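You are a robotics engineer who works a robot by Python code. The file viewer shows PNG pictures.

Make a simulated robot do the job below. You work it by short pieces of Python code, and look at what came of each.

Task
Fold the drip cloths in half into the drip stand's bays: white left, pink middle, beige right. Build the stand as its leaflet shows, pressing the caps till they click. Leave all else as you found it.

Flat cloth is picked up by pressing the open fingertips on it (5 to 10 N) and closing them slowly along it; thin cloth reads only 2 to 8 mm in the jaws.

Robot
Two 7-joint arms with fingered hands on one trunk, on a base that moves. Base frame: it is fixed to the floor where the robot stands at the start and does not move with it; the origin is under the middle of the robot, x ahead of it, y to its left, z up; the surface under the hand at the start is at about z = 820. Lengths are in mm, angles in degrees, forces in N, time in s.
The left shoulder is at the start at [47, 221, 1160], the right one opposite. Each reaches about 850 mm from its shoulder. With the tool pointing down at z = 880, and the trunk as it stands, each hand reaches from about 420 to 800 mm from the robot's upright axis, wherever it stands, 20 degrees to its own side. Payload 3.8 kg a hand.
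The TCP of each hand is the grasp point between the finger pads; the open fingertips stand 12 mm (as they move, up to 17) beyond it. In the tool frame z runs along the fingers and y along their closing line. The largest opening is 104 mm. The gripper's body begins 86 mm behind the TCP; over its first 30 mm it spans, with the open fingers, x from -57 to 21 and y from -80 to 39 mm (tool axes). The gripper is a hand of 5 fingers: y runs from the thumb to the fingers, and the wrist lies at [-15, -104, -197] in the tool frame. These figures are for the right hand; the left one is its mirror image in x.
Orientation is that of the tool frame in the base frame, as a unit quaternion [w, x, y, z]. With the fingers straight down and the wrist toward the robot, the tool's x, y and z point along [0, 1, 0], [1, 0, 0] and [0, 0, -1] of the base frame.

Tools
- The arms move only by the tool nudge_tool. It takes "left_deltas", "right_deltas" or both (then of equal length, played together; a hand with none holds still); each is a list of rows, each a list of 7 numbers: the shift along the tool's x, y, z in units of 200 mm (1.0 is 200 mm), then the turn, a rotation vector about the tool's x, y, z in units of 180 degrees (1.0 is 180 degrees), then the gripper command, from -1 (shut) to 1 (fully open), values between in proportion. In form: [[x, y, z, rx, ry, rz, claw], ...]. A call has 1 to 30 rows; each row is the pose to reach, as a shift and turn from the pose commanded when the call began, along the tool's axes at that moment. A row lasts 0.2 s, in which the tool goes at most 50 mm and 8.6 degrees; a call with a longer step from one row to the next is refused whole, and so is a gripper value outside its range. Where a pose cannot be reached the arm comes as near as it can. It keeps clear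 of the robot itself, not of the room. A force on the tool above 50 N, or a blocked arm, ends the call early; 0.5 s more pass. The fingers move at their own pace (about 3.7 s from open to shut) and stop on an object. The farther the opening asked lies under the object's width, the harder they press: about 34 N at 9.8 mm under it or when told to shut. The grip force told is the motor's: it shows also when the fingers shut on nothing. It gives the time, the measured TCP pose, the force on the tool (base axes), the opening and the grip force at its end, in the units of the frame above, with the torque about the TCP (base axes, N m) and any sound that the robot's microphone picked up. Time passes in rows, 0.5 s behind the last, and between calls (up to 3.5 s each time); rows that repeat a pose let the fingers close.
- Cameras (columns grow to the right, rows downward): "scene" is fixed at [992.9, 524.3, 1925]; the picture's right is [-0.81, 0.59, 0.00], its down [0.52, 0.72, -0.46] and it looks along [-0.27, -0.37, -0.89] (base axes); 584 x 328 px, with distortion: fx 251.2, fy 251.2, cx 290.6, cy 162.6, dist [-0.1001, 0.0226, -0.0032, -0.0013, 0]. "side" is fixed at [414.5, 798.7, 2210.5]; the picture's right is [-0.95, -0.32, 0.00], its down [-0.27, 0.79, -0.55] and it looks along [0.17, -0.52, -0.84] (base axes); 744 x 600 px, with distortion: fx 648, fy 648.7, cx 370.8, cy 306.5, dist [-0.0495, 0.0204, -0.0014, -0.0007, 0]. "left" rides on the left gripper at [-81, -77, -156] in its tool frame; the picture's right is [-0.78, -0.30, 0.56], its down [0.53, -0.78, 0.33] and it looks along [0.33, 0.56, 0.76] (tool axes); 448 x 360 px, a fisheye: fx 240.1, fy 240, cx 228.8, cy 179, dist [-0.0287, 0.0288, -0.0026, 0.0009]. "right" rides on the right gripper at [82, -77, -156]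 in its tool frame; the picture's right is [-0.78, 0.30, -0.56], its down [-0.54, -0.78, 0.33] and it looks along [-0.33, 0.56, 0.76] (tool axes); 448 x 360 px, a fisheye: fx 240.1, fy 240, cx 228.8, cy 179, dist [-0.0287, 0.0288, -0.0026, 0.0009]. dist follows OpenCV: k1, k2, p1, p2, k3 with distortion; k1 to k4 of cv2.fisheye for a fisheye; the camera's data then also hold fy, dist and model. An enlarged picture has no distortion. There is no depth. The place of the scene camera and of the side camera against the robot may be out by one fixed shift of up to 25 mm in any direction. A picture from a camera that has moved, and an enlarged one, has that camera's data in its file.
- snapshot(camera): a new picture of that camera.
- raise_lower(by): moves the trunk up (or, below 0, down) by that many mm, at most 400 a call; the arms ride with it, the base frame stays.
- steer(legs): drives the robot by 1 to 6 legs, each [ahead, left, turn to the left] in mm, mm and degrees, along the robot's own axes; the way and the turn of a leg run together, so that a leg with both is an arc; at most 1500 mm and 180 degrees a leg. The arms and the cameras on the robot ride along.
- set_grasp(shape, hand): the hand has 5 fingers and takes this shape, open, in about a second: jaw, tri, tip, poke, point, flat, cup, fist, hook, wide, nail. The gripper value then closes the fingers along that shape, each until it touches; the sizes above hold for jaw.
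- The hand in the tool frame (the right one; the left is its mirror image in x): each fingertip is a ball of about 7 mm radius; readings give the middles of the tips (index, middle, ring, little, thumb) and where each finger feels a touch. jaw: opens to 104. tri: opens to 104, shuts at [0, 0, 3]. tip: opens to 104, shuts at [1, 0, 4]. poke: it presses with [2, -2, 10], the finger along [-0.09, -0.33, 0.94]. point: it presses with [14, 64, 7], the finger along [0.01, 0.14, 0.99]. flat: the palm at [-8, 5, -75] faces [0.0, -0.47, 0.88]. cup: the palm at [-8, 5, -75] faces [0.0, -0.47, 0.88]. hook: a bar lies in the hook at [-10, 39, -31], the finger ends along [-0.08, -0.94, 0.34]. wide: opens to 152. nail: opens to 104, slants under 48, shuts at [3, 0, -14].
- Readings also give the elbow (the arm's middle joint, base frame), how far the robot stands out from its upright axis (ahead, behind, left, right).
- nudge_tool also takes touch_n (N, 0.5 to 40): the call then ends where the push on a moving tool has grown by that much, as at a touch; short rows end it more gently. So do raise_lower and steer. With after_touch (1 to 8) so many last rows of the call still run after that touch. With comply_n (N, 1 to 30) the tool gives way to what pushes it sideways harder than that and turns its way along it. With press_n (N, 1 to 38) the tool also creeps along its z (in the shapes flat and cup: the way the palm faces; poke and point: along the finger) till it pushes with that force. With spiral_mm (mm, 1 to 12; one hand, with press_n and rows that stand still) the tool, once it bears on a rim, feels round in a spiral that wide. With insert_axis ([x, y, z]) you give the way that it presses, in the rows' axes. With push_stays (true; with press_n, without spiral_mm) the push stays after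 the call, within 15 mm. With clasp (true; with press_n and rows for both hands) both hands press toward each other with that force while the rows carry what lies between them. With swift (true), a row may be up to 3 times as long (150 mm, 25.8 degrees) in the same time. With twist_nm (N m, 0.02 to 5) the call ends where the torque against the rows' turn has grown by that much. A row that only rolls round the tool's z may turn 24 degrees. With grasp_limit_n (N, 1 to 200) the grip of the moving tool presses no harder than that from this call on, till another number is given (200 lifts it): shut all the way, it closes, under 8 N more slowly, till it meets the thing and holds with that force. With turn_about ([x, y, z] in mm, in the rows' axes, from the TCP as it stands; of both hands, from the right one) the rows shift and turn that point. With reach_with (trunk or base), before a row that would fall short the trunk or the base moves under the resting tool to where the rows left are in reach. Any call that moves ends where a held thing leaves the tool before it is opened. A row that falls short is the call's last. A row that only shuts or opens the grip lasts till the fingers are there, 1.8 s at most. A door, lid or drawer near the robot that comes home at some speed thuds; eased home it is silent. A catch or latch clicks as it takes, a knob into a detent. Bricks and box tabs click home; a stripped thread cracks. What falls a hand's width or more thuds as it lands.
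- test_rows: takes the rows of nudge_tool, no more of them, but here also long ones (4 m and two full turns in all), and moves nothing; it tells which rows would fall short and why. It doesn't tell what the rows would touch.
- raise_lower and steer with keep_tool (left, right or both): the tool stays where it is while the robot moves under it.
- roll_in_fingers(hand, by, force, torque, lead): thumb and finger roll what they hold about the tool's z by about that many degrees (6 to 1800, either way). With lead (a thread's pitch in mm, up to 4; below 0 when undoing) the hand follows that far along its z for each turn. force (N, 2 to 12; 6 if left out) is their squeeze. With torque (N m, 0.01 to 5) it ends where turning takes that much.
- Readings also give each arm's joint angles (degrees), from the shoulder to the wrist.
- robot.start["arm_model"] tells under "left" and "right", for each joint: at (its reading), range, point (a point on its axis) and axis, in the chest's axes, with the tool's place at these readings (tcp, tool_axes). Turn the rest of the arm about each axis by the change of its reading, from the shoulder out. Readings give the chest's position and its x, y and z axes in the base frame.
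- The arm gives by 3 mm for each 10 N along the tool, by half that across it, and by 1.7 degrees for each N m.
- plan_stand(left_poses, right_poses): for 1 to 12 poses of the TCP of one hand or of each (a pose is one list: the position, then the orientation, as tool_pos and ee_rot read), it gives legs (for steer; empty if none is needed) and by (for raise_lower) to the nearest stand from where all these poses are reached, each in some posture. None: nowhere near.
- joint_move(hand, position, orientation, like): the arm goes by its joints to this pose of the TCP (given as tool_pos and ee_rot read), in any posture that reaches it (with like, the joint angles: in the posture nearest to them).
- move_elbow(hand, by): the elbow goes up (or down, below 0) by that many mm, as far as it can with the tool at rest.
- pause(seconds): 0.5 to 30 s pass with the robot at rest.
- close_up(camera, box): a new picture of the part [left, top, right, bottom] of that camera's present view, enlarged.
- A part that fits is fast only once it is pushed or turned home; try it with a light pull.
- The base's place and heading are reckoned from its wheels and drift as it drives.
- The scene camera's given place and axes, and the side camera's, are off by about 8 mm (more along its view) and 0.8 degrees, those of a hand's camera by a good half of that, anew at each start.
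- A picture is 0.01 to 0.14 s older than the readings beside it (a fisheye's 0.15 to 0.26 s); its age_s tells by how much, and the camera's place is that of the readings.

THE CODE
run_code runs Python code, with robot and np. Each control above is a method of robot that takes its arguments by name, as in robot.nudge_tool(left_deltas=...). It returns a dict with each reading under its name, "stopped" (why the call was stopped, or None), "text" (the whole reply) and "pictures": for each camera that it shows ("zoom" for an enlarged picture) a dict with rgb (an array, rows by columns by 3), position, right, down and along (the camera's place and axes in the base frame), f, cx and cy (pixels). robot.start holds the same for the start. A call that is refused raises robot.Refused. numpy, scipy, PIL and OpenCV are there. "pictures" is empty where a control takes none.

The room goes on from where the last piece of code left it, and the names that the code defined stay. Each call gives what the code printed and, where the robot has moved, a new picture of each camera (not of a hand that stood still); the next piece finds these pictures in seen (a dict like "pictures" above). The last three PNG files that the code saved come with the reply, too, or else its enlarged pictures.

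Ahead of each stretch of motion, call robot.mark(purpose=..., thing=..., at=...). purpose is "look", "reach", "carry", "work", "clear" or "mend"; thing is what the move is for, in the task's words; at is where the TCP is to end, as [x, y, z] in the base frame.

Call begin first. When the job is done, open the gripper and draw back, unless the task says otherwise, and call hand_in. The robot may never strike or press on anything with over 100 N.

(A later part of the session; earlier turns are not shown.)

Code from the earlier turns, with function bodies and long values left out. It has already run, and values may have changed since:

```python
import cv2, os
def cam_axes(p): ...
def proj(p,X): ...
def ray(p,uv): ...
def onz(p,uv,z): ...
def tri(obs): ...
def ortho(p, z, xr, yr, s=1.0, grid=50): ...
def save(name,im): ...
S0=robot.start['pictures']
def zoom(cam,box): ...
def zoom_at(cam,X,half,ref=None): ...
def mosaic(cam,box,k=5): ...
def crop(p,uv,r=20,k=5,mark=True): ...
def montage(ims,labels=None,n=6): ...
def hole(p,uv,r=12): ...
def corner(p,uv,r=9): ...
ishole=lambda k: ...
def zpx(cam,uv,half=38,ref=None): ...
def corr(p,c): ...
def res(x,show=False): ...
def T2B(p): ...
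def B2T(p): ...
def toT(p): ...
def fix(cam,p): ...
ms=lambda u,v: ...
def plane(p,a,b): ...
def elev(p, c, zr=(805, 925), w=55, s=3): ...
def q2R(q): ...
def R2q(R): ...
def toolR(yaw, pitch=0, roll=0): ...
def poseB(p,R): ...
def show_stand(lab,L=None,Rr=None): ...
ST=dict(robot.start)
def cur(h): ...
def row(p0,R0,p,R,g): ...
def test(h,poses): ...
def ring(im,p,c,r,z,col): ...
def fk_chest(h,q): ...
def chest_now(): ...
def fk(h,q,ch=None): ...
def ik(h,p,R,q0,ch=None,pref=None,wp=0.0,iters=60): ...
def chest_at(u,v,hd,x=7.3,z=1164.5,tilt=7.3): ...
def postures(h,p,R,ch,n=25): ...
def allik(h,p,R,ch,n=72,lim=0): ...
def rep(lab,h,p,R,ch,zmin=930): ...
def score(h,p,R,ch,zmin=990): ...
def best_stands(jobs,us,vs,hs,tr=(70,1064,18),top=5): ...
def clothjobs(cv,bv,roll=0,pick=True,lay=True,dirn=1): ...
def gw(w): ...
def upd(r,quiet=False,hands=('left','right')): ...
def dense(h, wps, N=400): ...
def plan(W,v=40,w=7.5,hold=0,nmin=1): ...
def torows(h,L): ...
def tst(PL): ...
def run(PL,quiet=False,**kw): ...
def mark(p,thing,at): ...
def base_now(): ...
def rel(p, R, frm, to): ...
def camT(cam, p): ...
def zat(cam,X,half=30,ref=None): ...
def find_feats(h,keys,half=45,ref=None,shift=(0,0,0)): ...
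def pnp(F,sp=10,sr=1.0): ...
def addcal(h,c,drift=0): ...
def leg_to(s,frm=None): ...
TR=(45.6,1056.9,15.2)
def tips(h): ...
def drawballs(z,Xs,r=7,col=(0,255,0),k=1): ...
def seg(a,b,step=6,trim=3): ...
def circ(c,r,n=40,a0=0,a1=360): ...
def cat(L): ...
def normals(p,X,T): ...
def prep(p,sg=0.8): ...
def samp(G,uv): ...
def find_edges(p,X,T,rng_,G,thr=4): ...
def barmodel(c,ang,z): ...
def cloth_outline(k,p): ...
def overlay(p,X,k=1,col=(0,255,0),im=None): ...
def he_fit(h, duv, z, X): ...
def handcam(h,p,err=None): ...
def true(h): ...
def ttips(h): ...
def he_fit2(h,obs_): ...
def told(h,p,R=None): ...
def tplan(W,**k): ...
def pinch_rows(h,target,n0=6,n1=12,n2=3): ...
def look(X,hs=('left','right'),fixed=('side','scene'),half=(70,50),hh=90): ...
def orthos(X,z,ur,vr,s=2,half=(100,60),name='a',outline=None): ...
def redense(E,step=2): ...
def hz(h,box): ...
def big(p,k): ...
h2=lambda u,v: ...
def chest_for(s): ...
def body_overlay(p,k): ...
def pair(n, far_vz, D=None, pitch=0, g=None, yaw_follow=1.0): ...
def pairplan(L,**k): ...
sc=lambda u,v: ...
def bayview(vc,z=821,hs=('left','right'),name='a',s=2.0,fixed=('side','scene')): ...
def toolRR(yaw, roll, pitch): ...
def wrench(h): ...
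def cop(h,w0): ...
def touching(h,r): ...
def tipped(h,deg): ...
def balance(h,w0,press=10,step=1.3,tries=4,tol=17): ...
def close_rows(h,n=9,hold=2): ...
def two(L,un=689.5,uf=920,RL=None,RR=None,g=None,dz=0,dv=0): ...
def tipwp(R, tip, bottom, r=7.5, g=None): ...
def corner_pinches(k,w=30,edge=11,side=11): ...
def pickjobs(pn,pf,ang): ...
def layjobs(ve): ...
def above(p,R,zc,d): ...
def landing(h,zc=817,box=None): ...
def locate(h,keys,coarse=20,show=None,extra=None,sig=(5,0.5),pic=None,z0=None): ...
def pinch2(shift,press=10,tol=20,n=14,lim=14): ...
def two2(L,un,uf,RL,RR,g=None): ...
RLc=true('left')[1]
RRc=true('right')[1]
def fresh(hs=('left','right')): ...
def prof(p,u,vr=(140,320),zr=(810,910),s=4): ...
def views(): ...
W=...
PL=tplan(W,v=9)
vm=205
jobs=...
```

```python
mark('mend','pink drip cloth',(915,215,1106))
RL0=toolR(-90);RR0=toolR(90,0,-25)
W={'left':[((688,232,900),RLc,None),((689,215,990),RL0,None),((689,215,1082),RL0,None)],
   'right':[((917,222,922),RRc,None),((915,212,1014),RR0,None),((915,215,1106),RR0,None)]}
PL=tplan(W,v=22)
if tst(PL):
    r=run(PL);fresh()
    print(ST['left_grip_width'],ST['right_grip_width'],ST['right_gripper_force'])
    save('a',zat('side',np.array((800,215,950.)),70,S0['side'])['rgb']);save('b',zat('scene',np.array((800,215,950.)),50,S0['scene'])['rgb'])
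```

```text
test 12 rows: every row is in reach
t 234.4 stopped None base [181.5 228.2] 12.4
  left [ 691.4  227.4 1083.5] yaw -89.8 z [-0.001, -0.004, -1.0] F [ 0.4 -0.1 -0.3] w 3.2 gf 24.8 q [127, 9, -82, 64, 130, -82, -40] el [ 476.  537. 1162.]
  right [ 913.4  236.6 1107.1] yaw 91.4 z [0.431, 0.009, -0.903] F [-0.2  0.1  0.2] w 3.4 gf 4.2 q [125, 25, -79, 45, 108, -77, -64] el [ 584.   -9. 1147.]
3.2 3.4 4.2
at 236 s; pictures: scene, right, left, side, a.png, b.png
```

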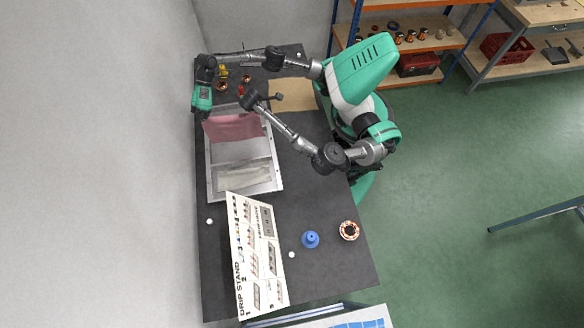

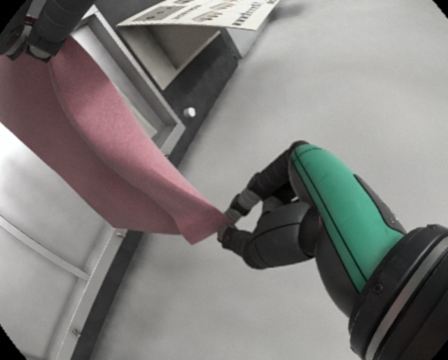

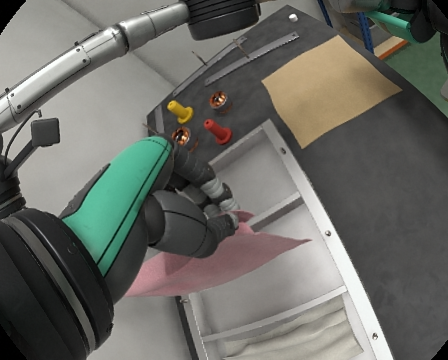

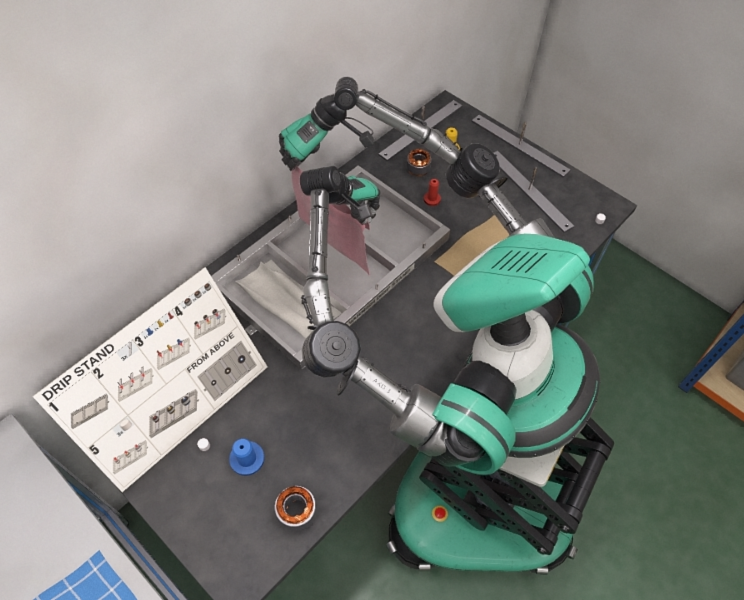

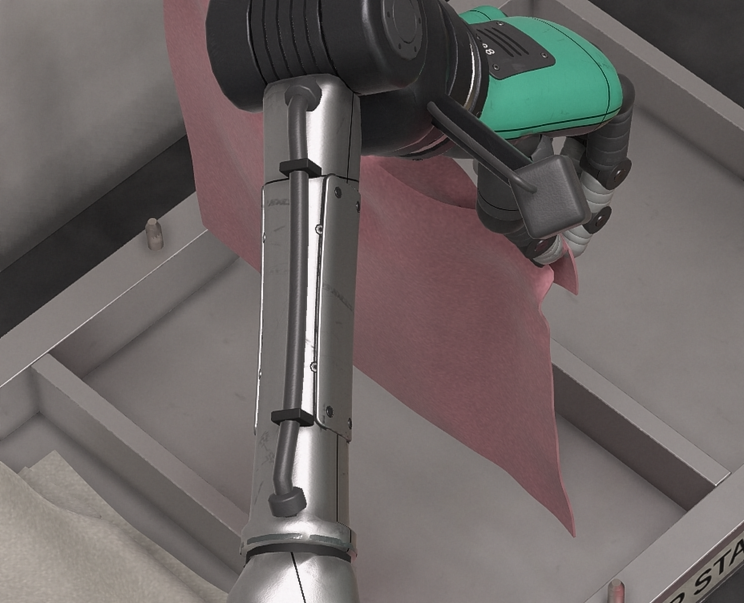

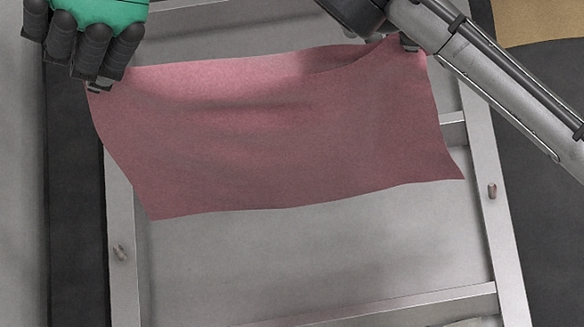

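```python
za=zat('side',np.array((800,215,950.)),70,S0['side']);zb=zat('scene',np.array((800,215,950.)),50,S0['scene'])
cn=tri([(za,(574,537)),(zb,(465,179))]);cf=tri([(za,(203,226)),(zb,(152,220))]);print(cn,cf)
if min(cn[0][2],cf[0][2])>880:
    mark('mend','pink drip cloth',(733,245,1106))
    r=upd(robot.steer(legs=[leg_to((0,257,12.4))]))
    fresh()
    save('a',montage([locate('left',['tray','table','b'],20),locate('right',['tray','table','leaf'],20)],n=2))
```

```text
(array([665.5, 218.4, 896.3]), [np.float64(0.6403787127151005), np.float64(0.6403787127150611)]) (array([927. , 209.6, 898.8]), [np.float64(0.5654161449513514), np.float64(0.5654161449512646)])
t 238.6 stopped None base [  0.4 256. ] 12.3
  left [ 510.6  255.6 1082.4] yaw -89.8 z [-0.001, -0.004, -1.0] F [-0.  -0.2  0.1] w 3.2 gf 25.0 q [127, 10, -82, 64, 130, -81, -40] el [ 294.  565. 1162.]
  right [ 732.3  265.4 1106. ] yaw 91.4 z [0.431, 0.009, -0.903] F [-0.1 -0.2  0.1] w 3.4 gf 4.4 q [125, 25, -79, 45, 108, -77, -63] el [ 402.   18. 1146.]
left err [ -2.3 -10.   -2. ] [-0.13, -0.12, -0.61] pts 361 / 422 med px 0.25 true [ 508.3  245.6 1080.4]
right err [  0.6 -19.3  -1. ] [0.19, 0.14, -1.09] pts 473 / 648 med px 0.24 true [ 732.8  246.2 1105. ]
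at 240 s; pictures: scene, right, left, side, a.png
```

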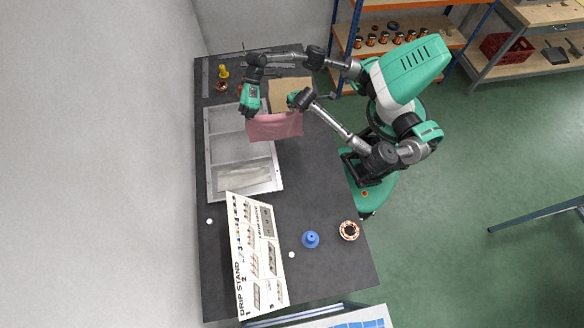

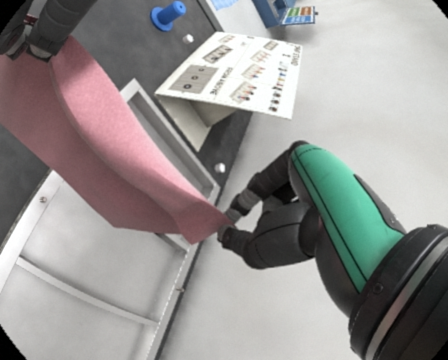

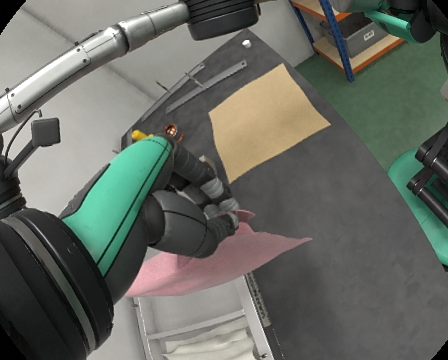

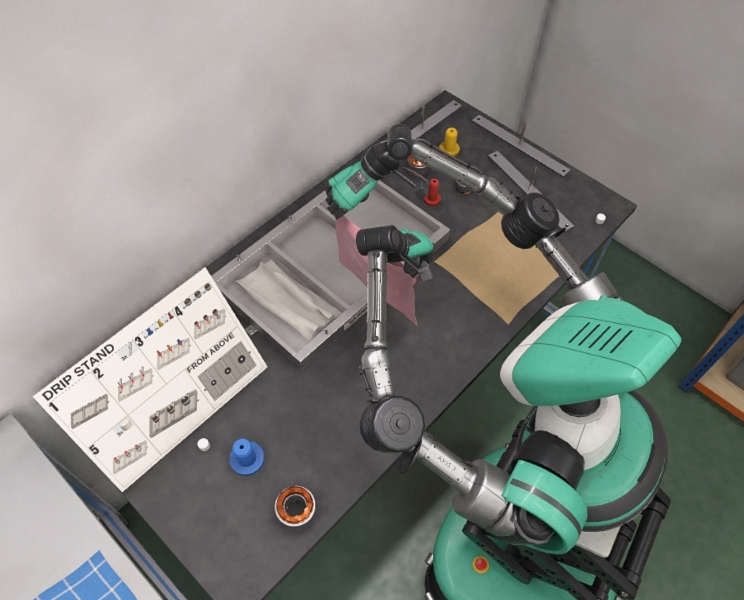

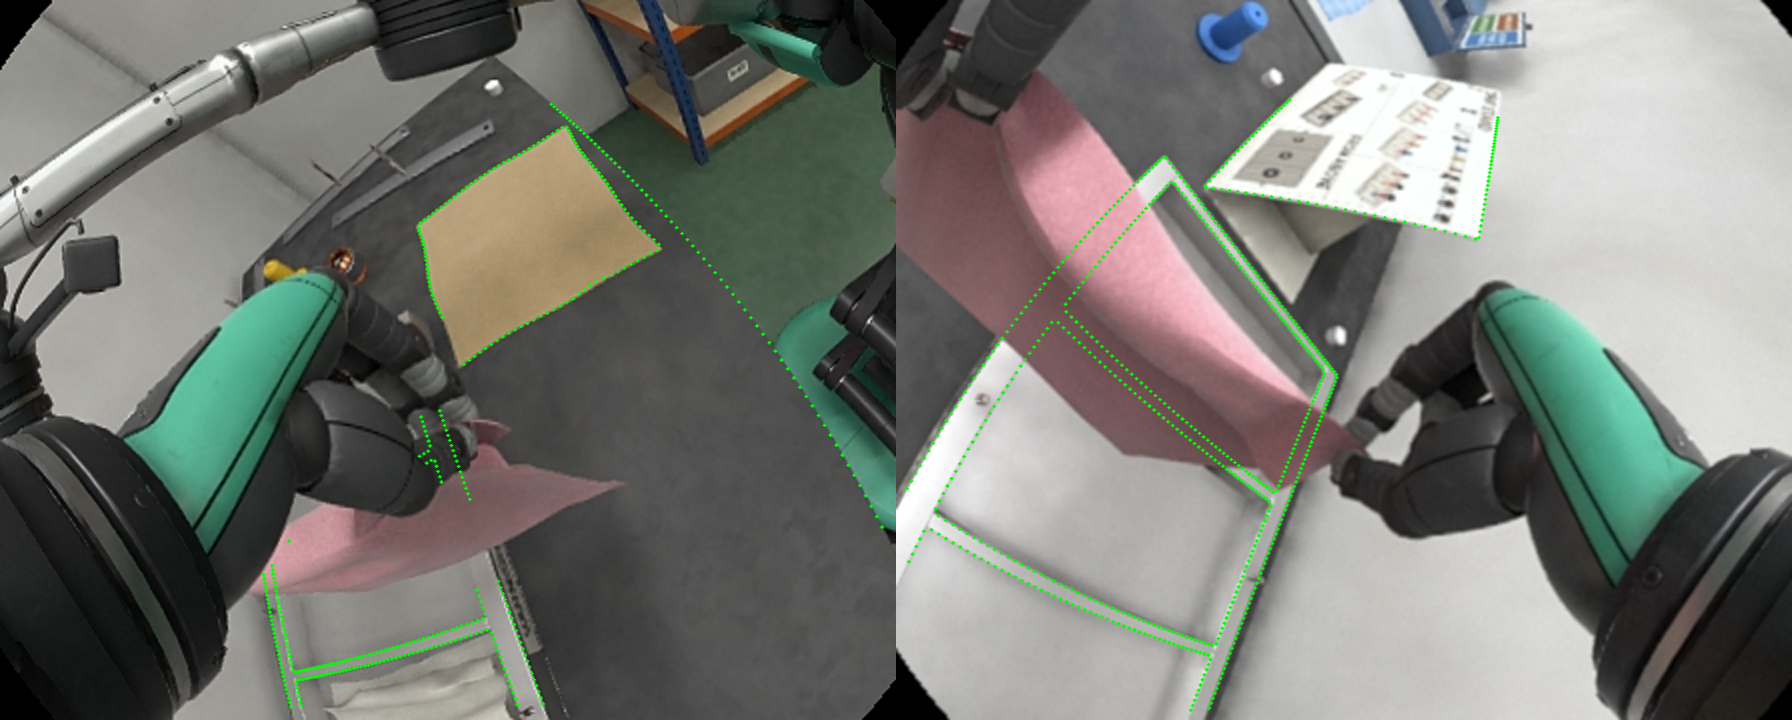

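```python
mark('mend','pink drip cloth',(583,126,833))
un,uf=357,583
W={'left':[((430,300,1082),RL0,None),((un,352,1045),RL0,None),((un,350,1006),RL0,None),((un,300,958),RL0,None),((un,200,866),RL0,None),((un,166,838),RL0,None),((un,152,832),RL0,None)],
   'right':[((655,297,1105),RR0,None),((uf,347,1066),RR0,None),((uf,345,1027),RR0,None),((uf,295,979),RR0,None),((uf,195,887),RR0,None),((uf-1,155,852),RR0,None),((uf-2,128,833),RR0,None)]}
PL=tplan(W,v=20)
def tview(ur=(320,640),vr=(20,400),z=817,hs=('left','right'),name='a',s=1.6):
    c=np.array((np.mean(ur),np.mean(vr),z));ims=[ortho(zat('side',c,95,S0['side']),z,ur,vr,s,20),ortho(zat('scene',c,52,S0['scene']),z,ur,vr,s,20)]
    ims+=[ortho(handcam(h,seen[h]),z,ur,vr,s,20) for h in hs];save(name,montage(ims,n=2))
if tst(PL):
    r=run(PL);fresh();tview()
```

```text
test 28 rows: every row is in reach
t 246.0 stopped None base [  0.6 256. ] 12.3
  left [358.9 161.3 834.5] yaw -89.3 z [-0.004, 0.001, -1.0] F [-0.1  0.3  0.8] w 3.2 gf 24.9 q [114, 12, -99, 110, 100, -44, -8] el [ 310.  585. 1086.]
  right [579.7 146.5 834.5] yaw 91.4 z [0.422, 0.007, -0.907] F [-0.4 -0.3  0.6] w 3.6 gf 4.5 q [101, 77, -90, 115, 98, -44, -54] el [ 283. -194. 1041.]
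at 246 s; pictures: scene, right, left, side, a.png
```

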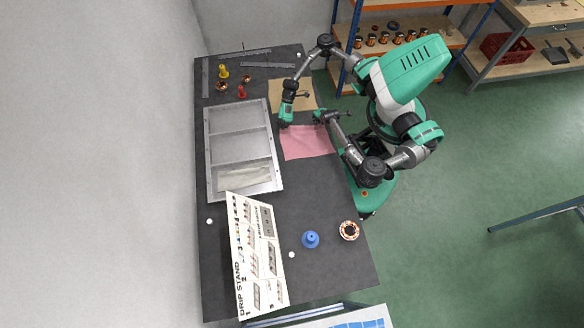

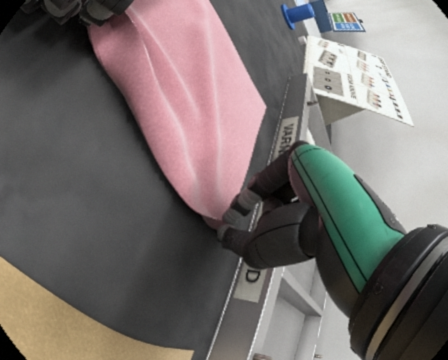

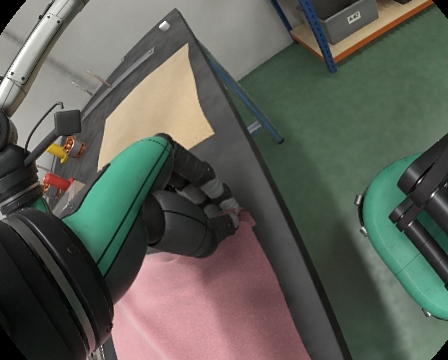

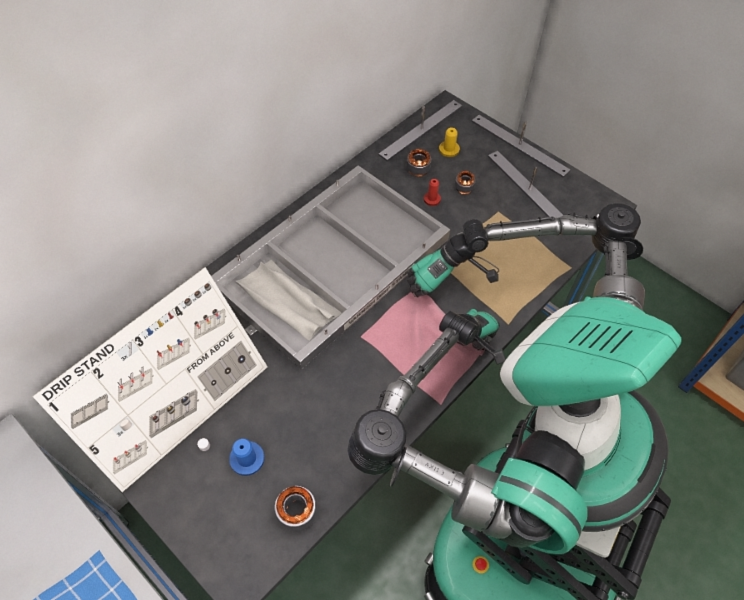

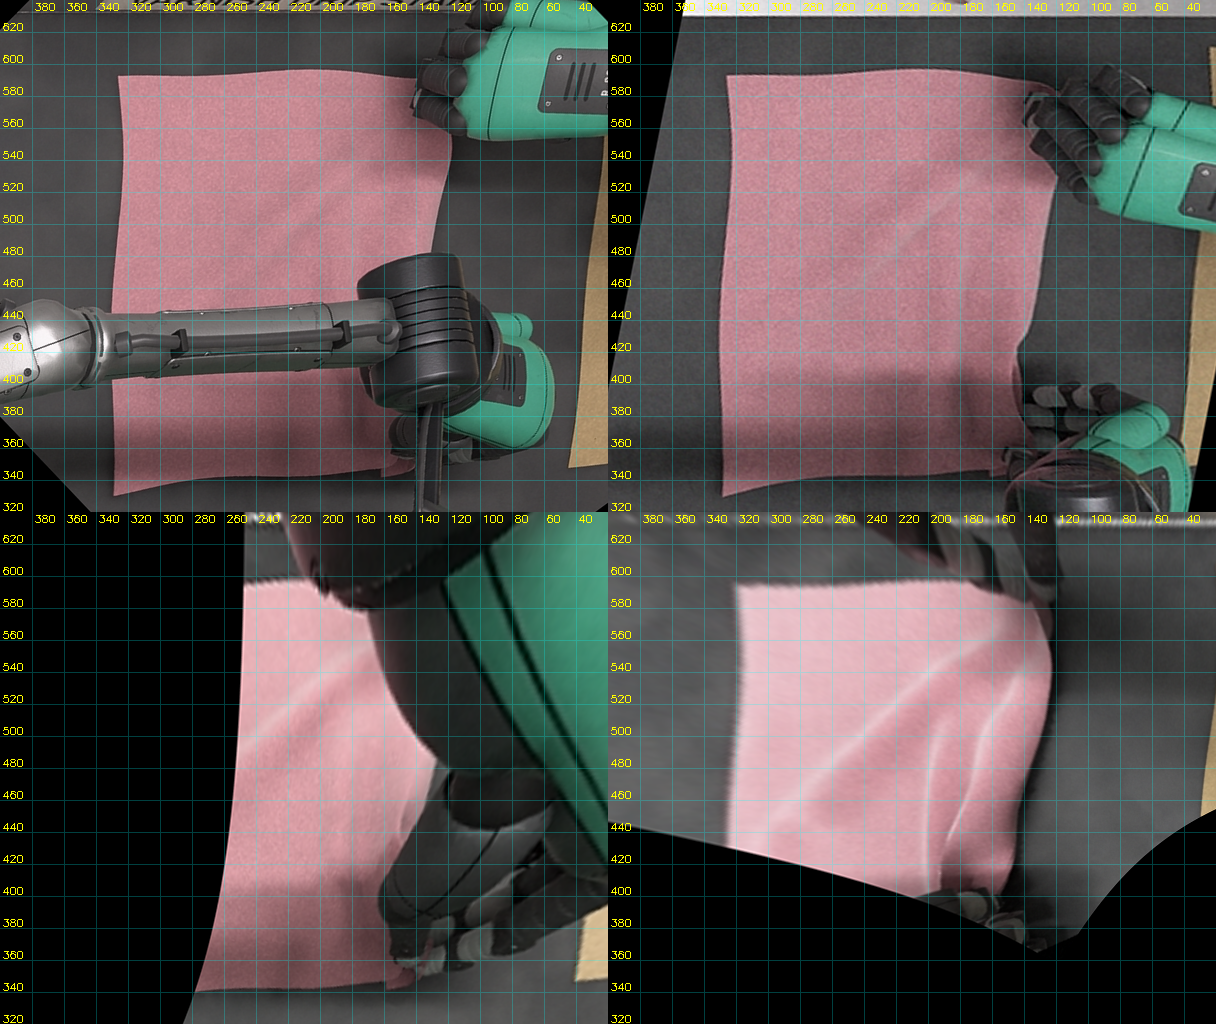

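```python
z1=zat('side',np.array((350,160,820.)),26,S0['side']);z2=zat('side',np.array((580,160,820.)),26,S0['side']);z3=zat('scene',np.array((580,160,820.)),16,S0['scene'])
save('b',montage([z1['rgb'],z2['rgb'],z3['rgb']],n=3))
zl=zoom('left',[180,160,300,280]);zr=zoom('right',[130,130,290,290])
save('c',montage([cv2.resize(z['rgb'],(700,700)) for z in (zl,zr)],n=2))
```

```text
at 246 s; pictures: c.png
```

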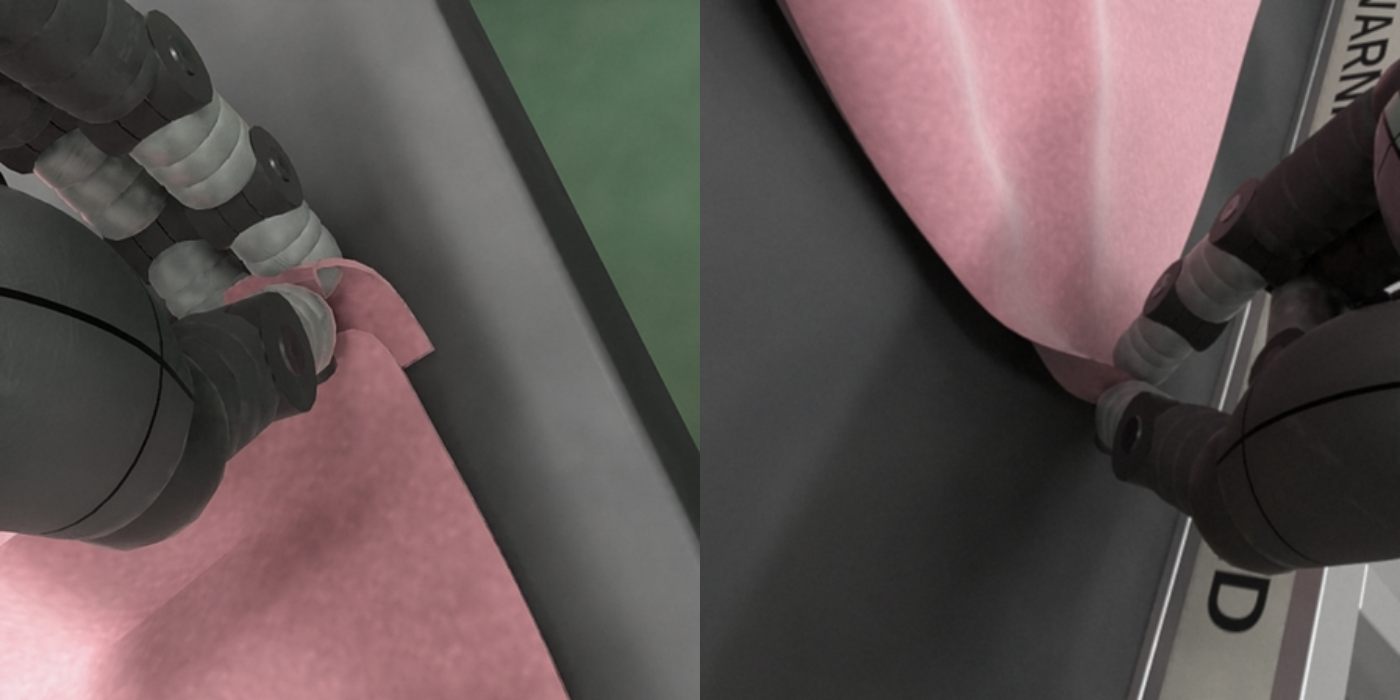

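```python
mark('mend','pink drip cloth',(582,185,830))
W={'left':[((un,167,853),RL0,None),((un,172,846),RL0,None),((un,189,839),RL0,None),((un,194,831),RL0,None)],
   'right':[((581,147,873),RR0,None),((581,155,864),RR0,None),((581,177,855),RR0,None),((582,186,832),RR0,None)]}
PL=tplan(W,v=8)
if tst(PL):
    r=run(PL);fresh();tview()
    zl=zoom('left',[180,160,300,280]);zr=zoom('right',[130,130,290,290])
    save('c',montage([cv2.resize(z['rgb'],(700,700)) for z in (zl,zr)],n=2))
```

```text
test 15 rows: every row is in reach
t 249.4 stopped None base [  0.6 255.9] 12.3
  left [359.2 203.9 834.4] yaw -89.2 z [-0.002, -0.0, -1.0] F [ 0.4 -0.8  3.5] w 3.2 gf 25.0 q [113, 21, -100, 115, 101, -44, -12] el [ 294.  624. 1083.]
  right [581.9 205.5 833.6] yaw 90.9 z [0.431, 0.005, -0.902] F [-0.2 -0.5  0.7] w 3.6 gf 4.7 q [105, 67, -94, 114, 89, -42, -41] el [ 320. -166. 1044.]
at 249 s; pictures: scene, right, left, side, a.png, c.png
```

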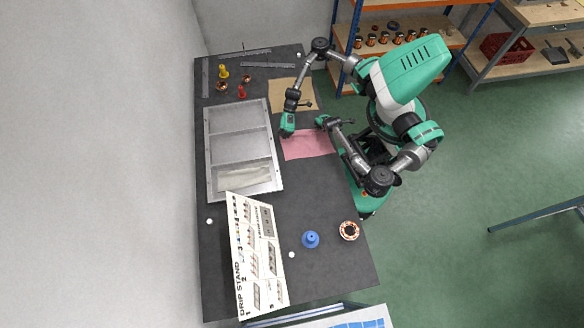

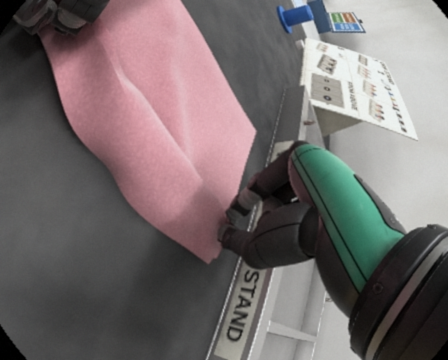

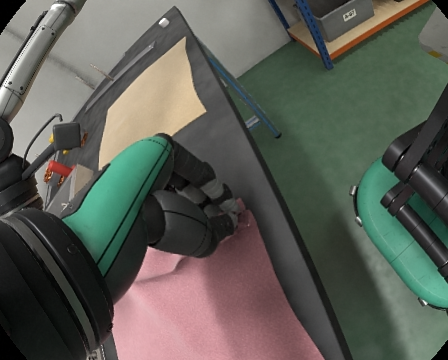

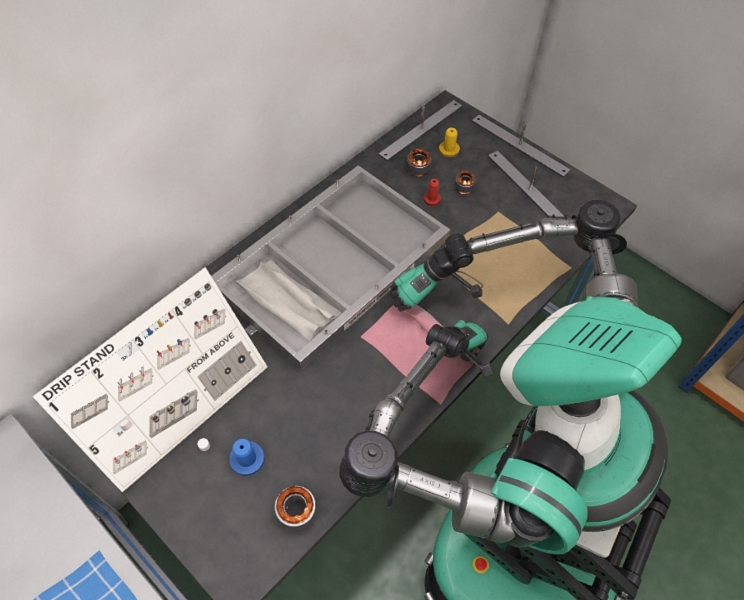

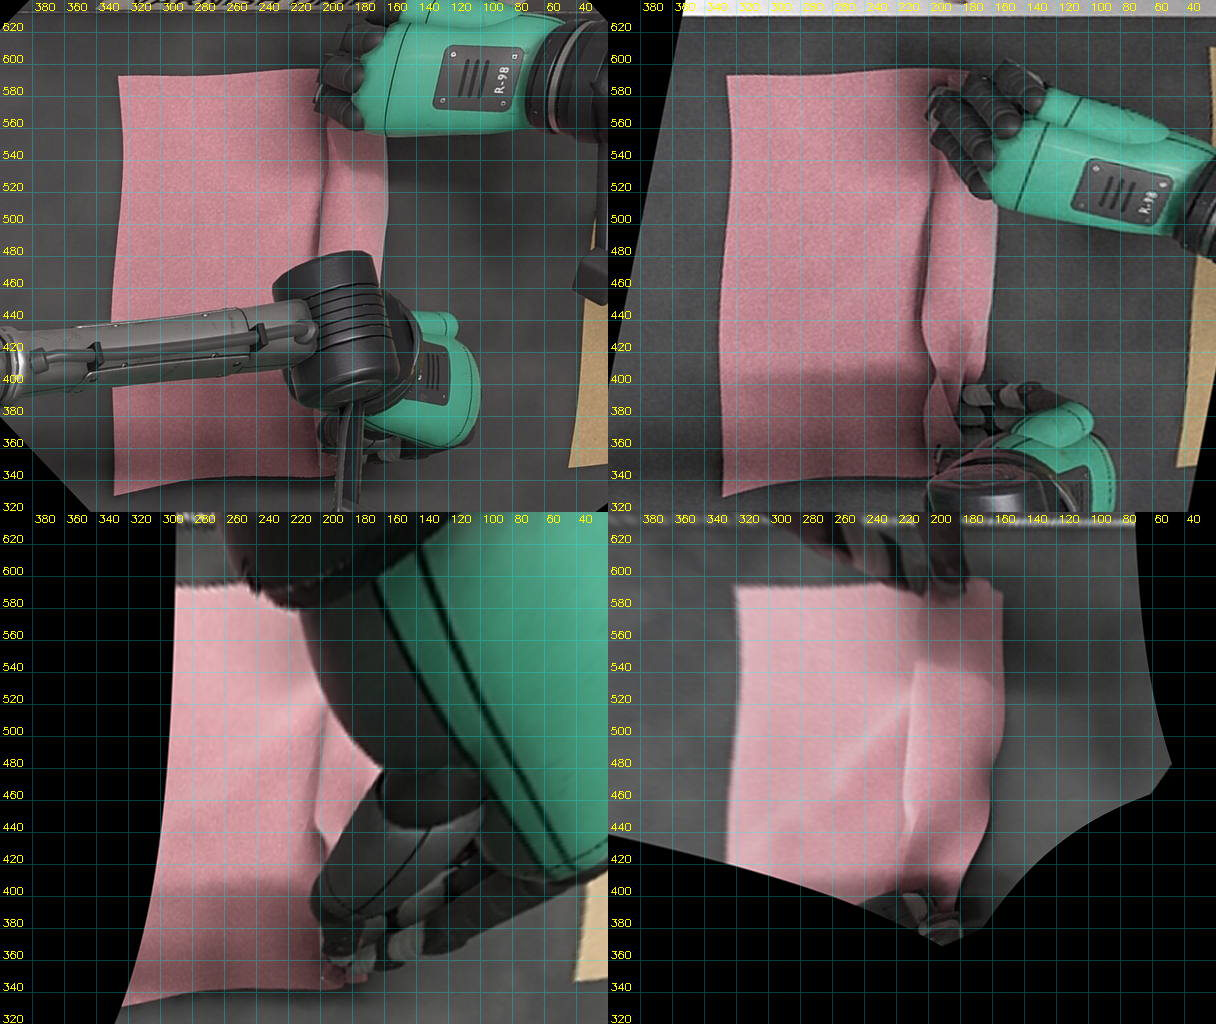

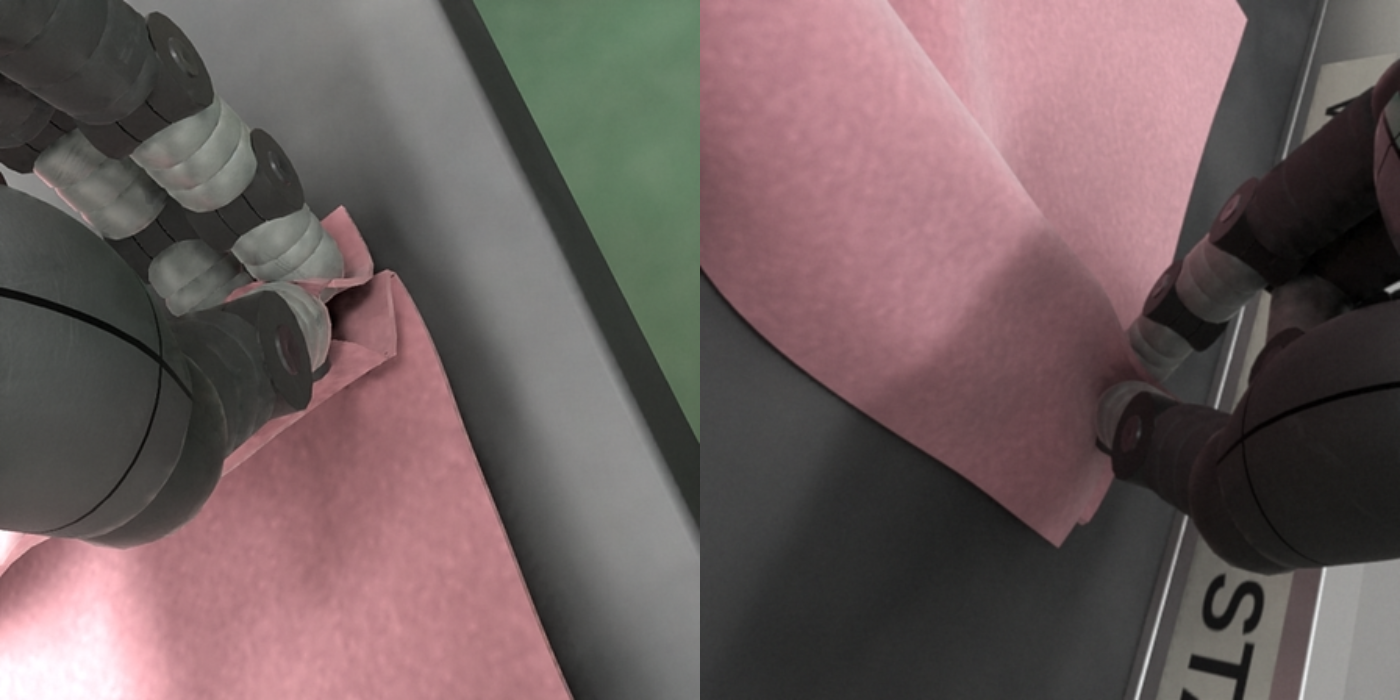

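```python
W={'left':[((un,186,834),RL0,None),((un-1,150,831),RL0,None)],
   'right':[((582,176,832),RR0,None),((583,122,829),RR0,None)]}
PL=tplan(W,v=10)
if tst(PL):
    r=run(PL);fresh();tview()
    zl=zoom('left',[180,160,300,280]);zr=zoom('right',[130,130,290,290])
    save('c',montage([cv2.resize(z['rgb'],(700,700)) for z in (zl,zr)],n=2))
```

```text
test 8 rows: every row is in reach
t 251.4 stopped None base [  0.6 256. ] 12.4
  left [358.  160.7 832.6] yaw -89.2 z [0.0, 0.008, -1.0] F [0.2 2.3 3. ] w 3.0 gf 25.1 q [113, 12, -99, 110, 99, -44, -7] el [ 311.  582. 1083.]
  right [581.8 141.9 830.5] yaw 90.8 z [0.421, -0.001, -0.907] F [-0.8  1.1  3.1] w 1.3 gf 7.9 q [102, 77, -92, 114, 99, -44, -55] el [ 280. -195. 1042.]
at 251 s; pictures: scene, right, left, side, a.png, c.png
```

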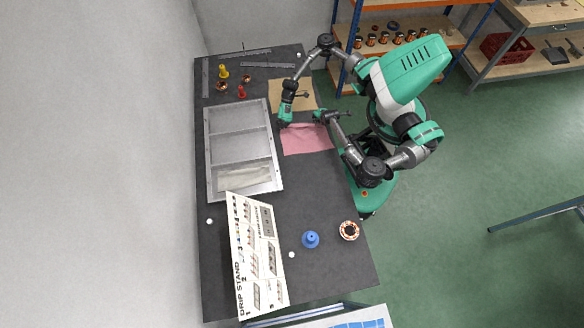

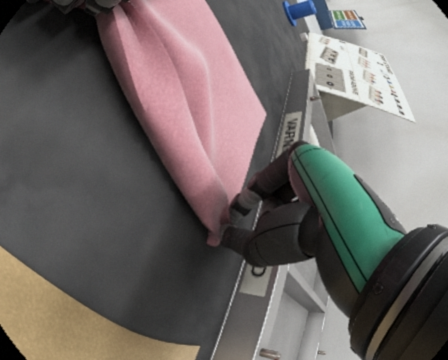

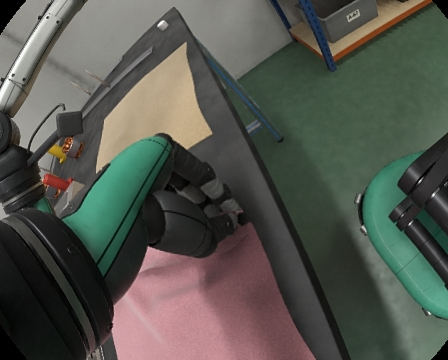

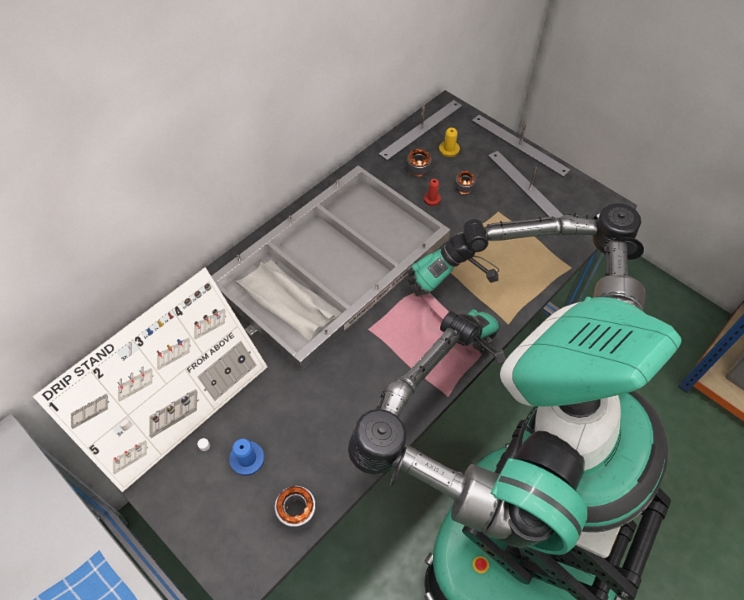

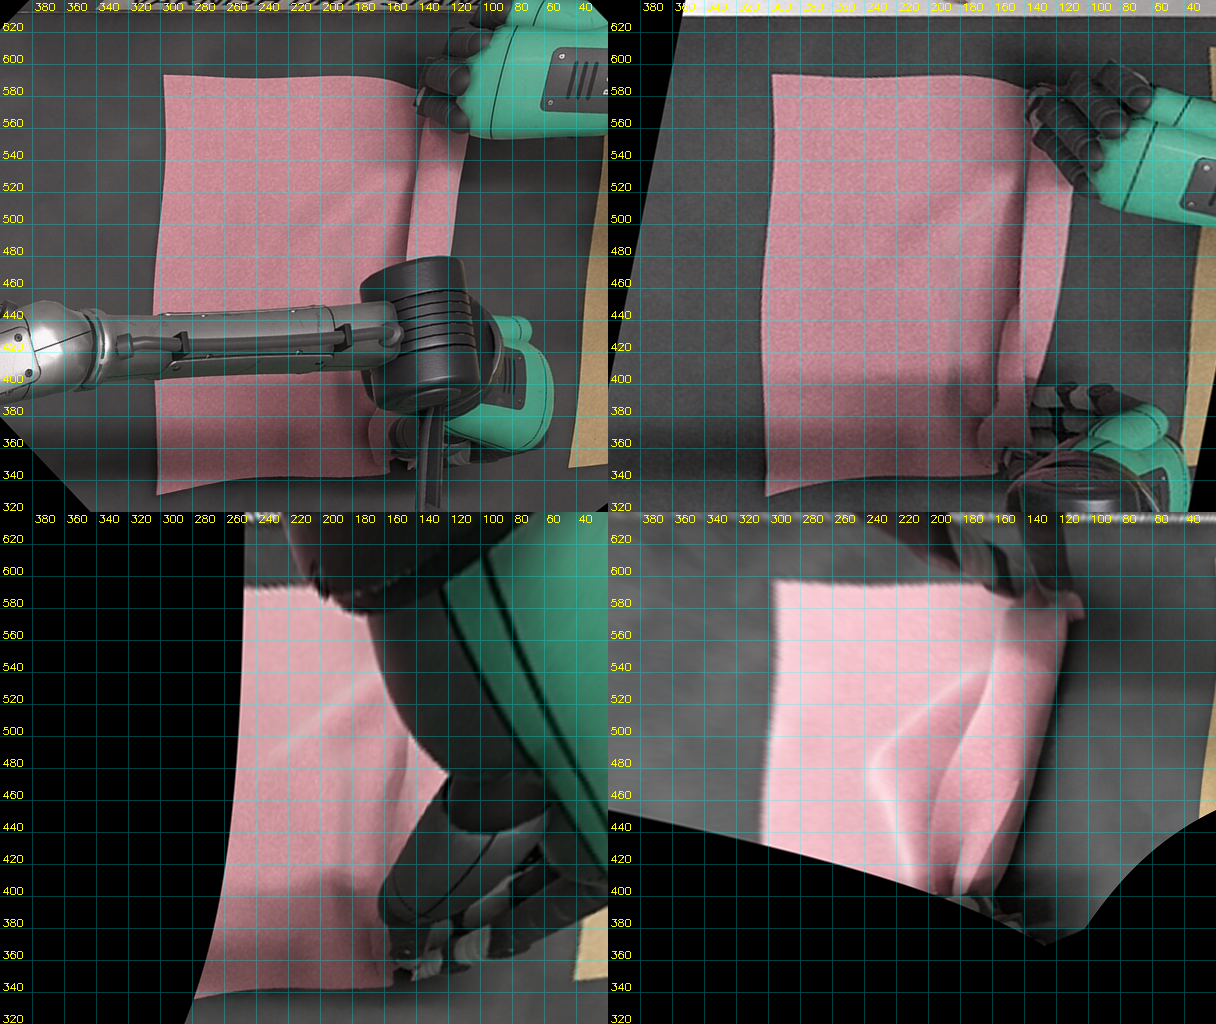

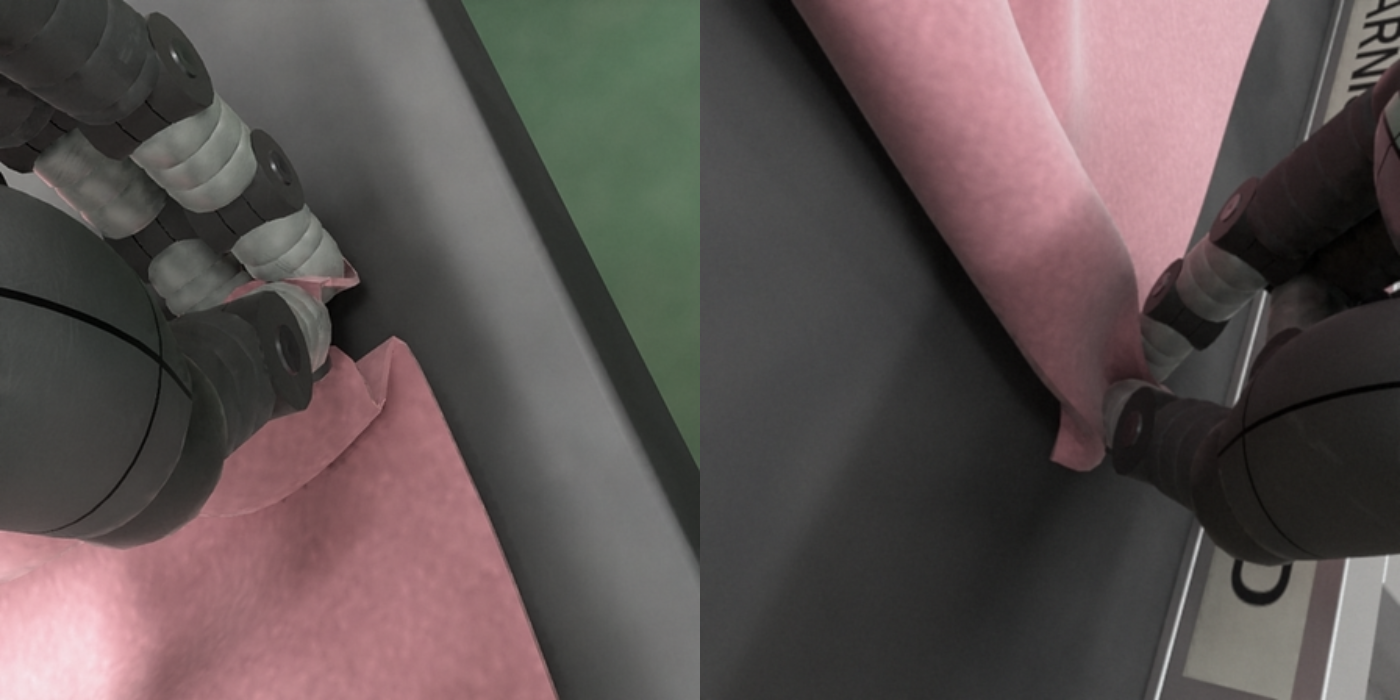

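```python
W={'left':[((un,170,866),RL0,None)],'right':[((583,148,880),RR0,None)]}
PL=tplan(W,v=12)
if tst(PL):
    r=run(PL);fresh();tview()
    zl=zoom('left',[180,160,300,280]);zr=zoom('right',[130,130,290,290])
    save('c',montage([cv2.resize(z['rgb'],(700,700)) for z in (zl,zr)],n=2))
```

```text
test 6 rows: every row is in reach
t 253.1 stopped None base [  0.6 256. ] 12.3
  left [359.9 180.  867. ] yaw -89.8 z [-0.002, -0.0, -1.0] F [ 0.2 -0.4  0. ] w 3.0 gf 25.1 q [115, 17, -96, 112, 104, -47, -10] el [ 301.  604. 1095.]
  right [583.4 166.4 880.5] yaw 91.2 z [0.429, 0.008, -0.903] F [-0.3 -0.5  0.4] w 2.5 gf 4.7 q [106, 74, -88, 115, 99, -49, -49] el [ 295. -185. 1050.]
at 257 s; pictures: scene, right, left, side, a.png, c.png
```

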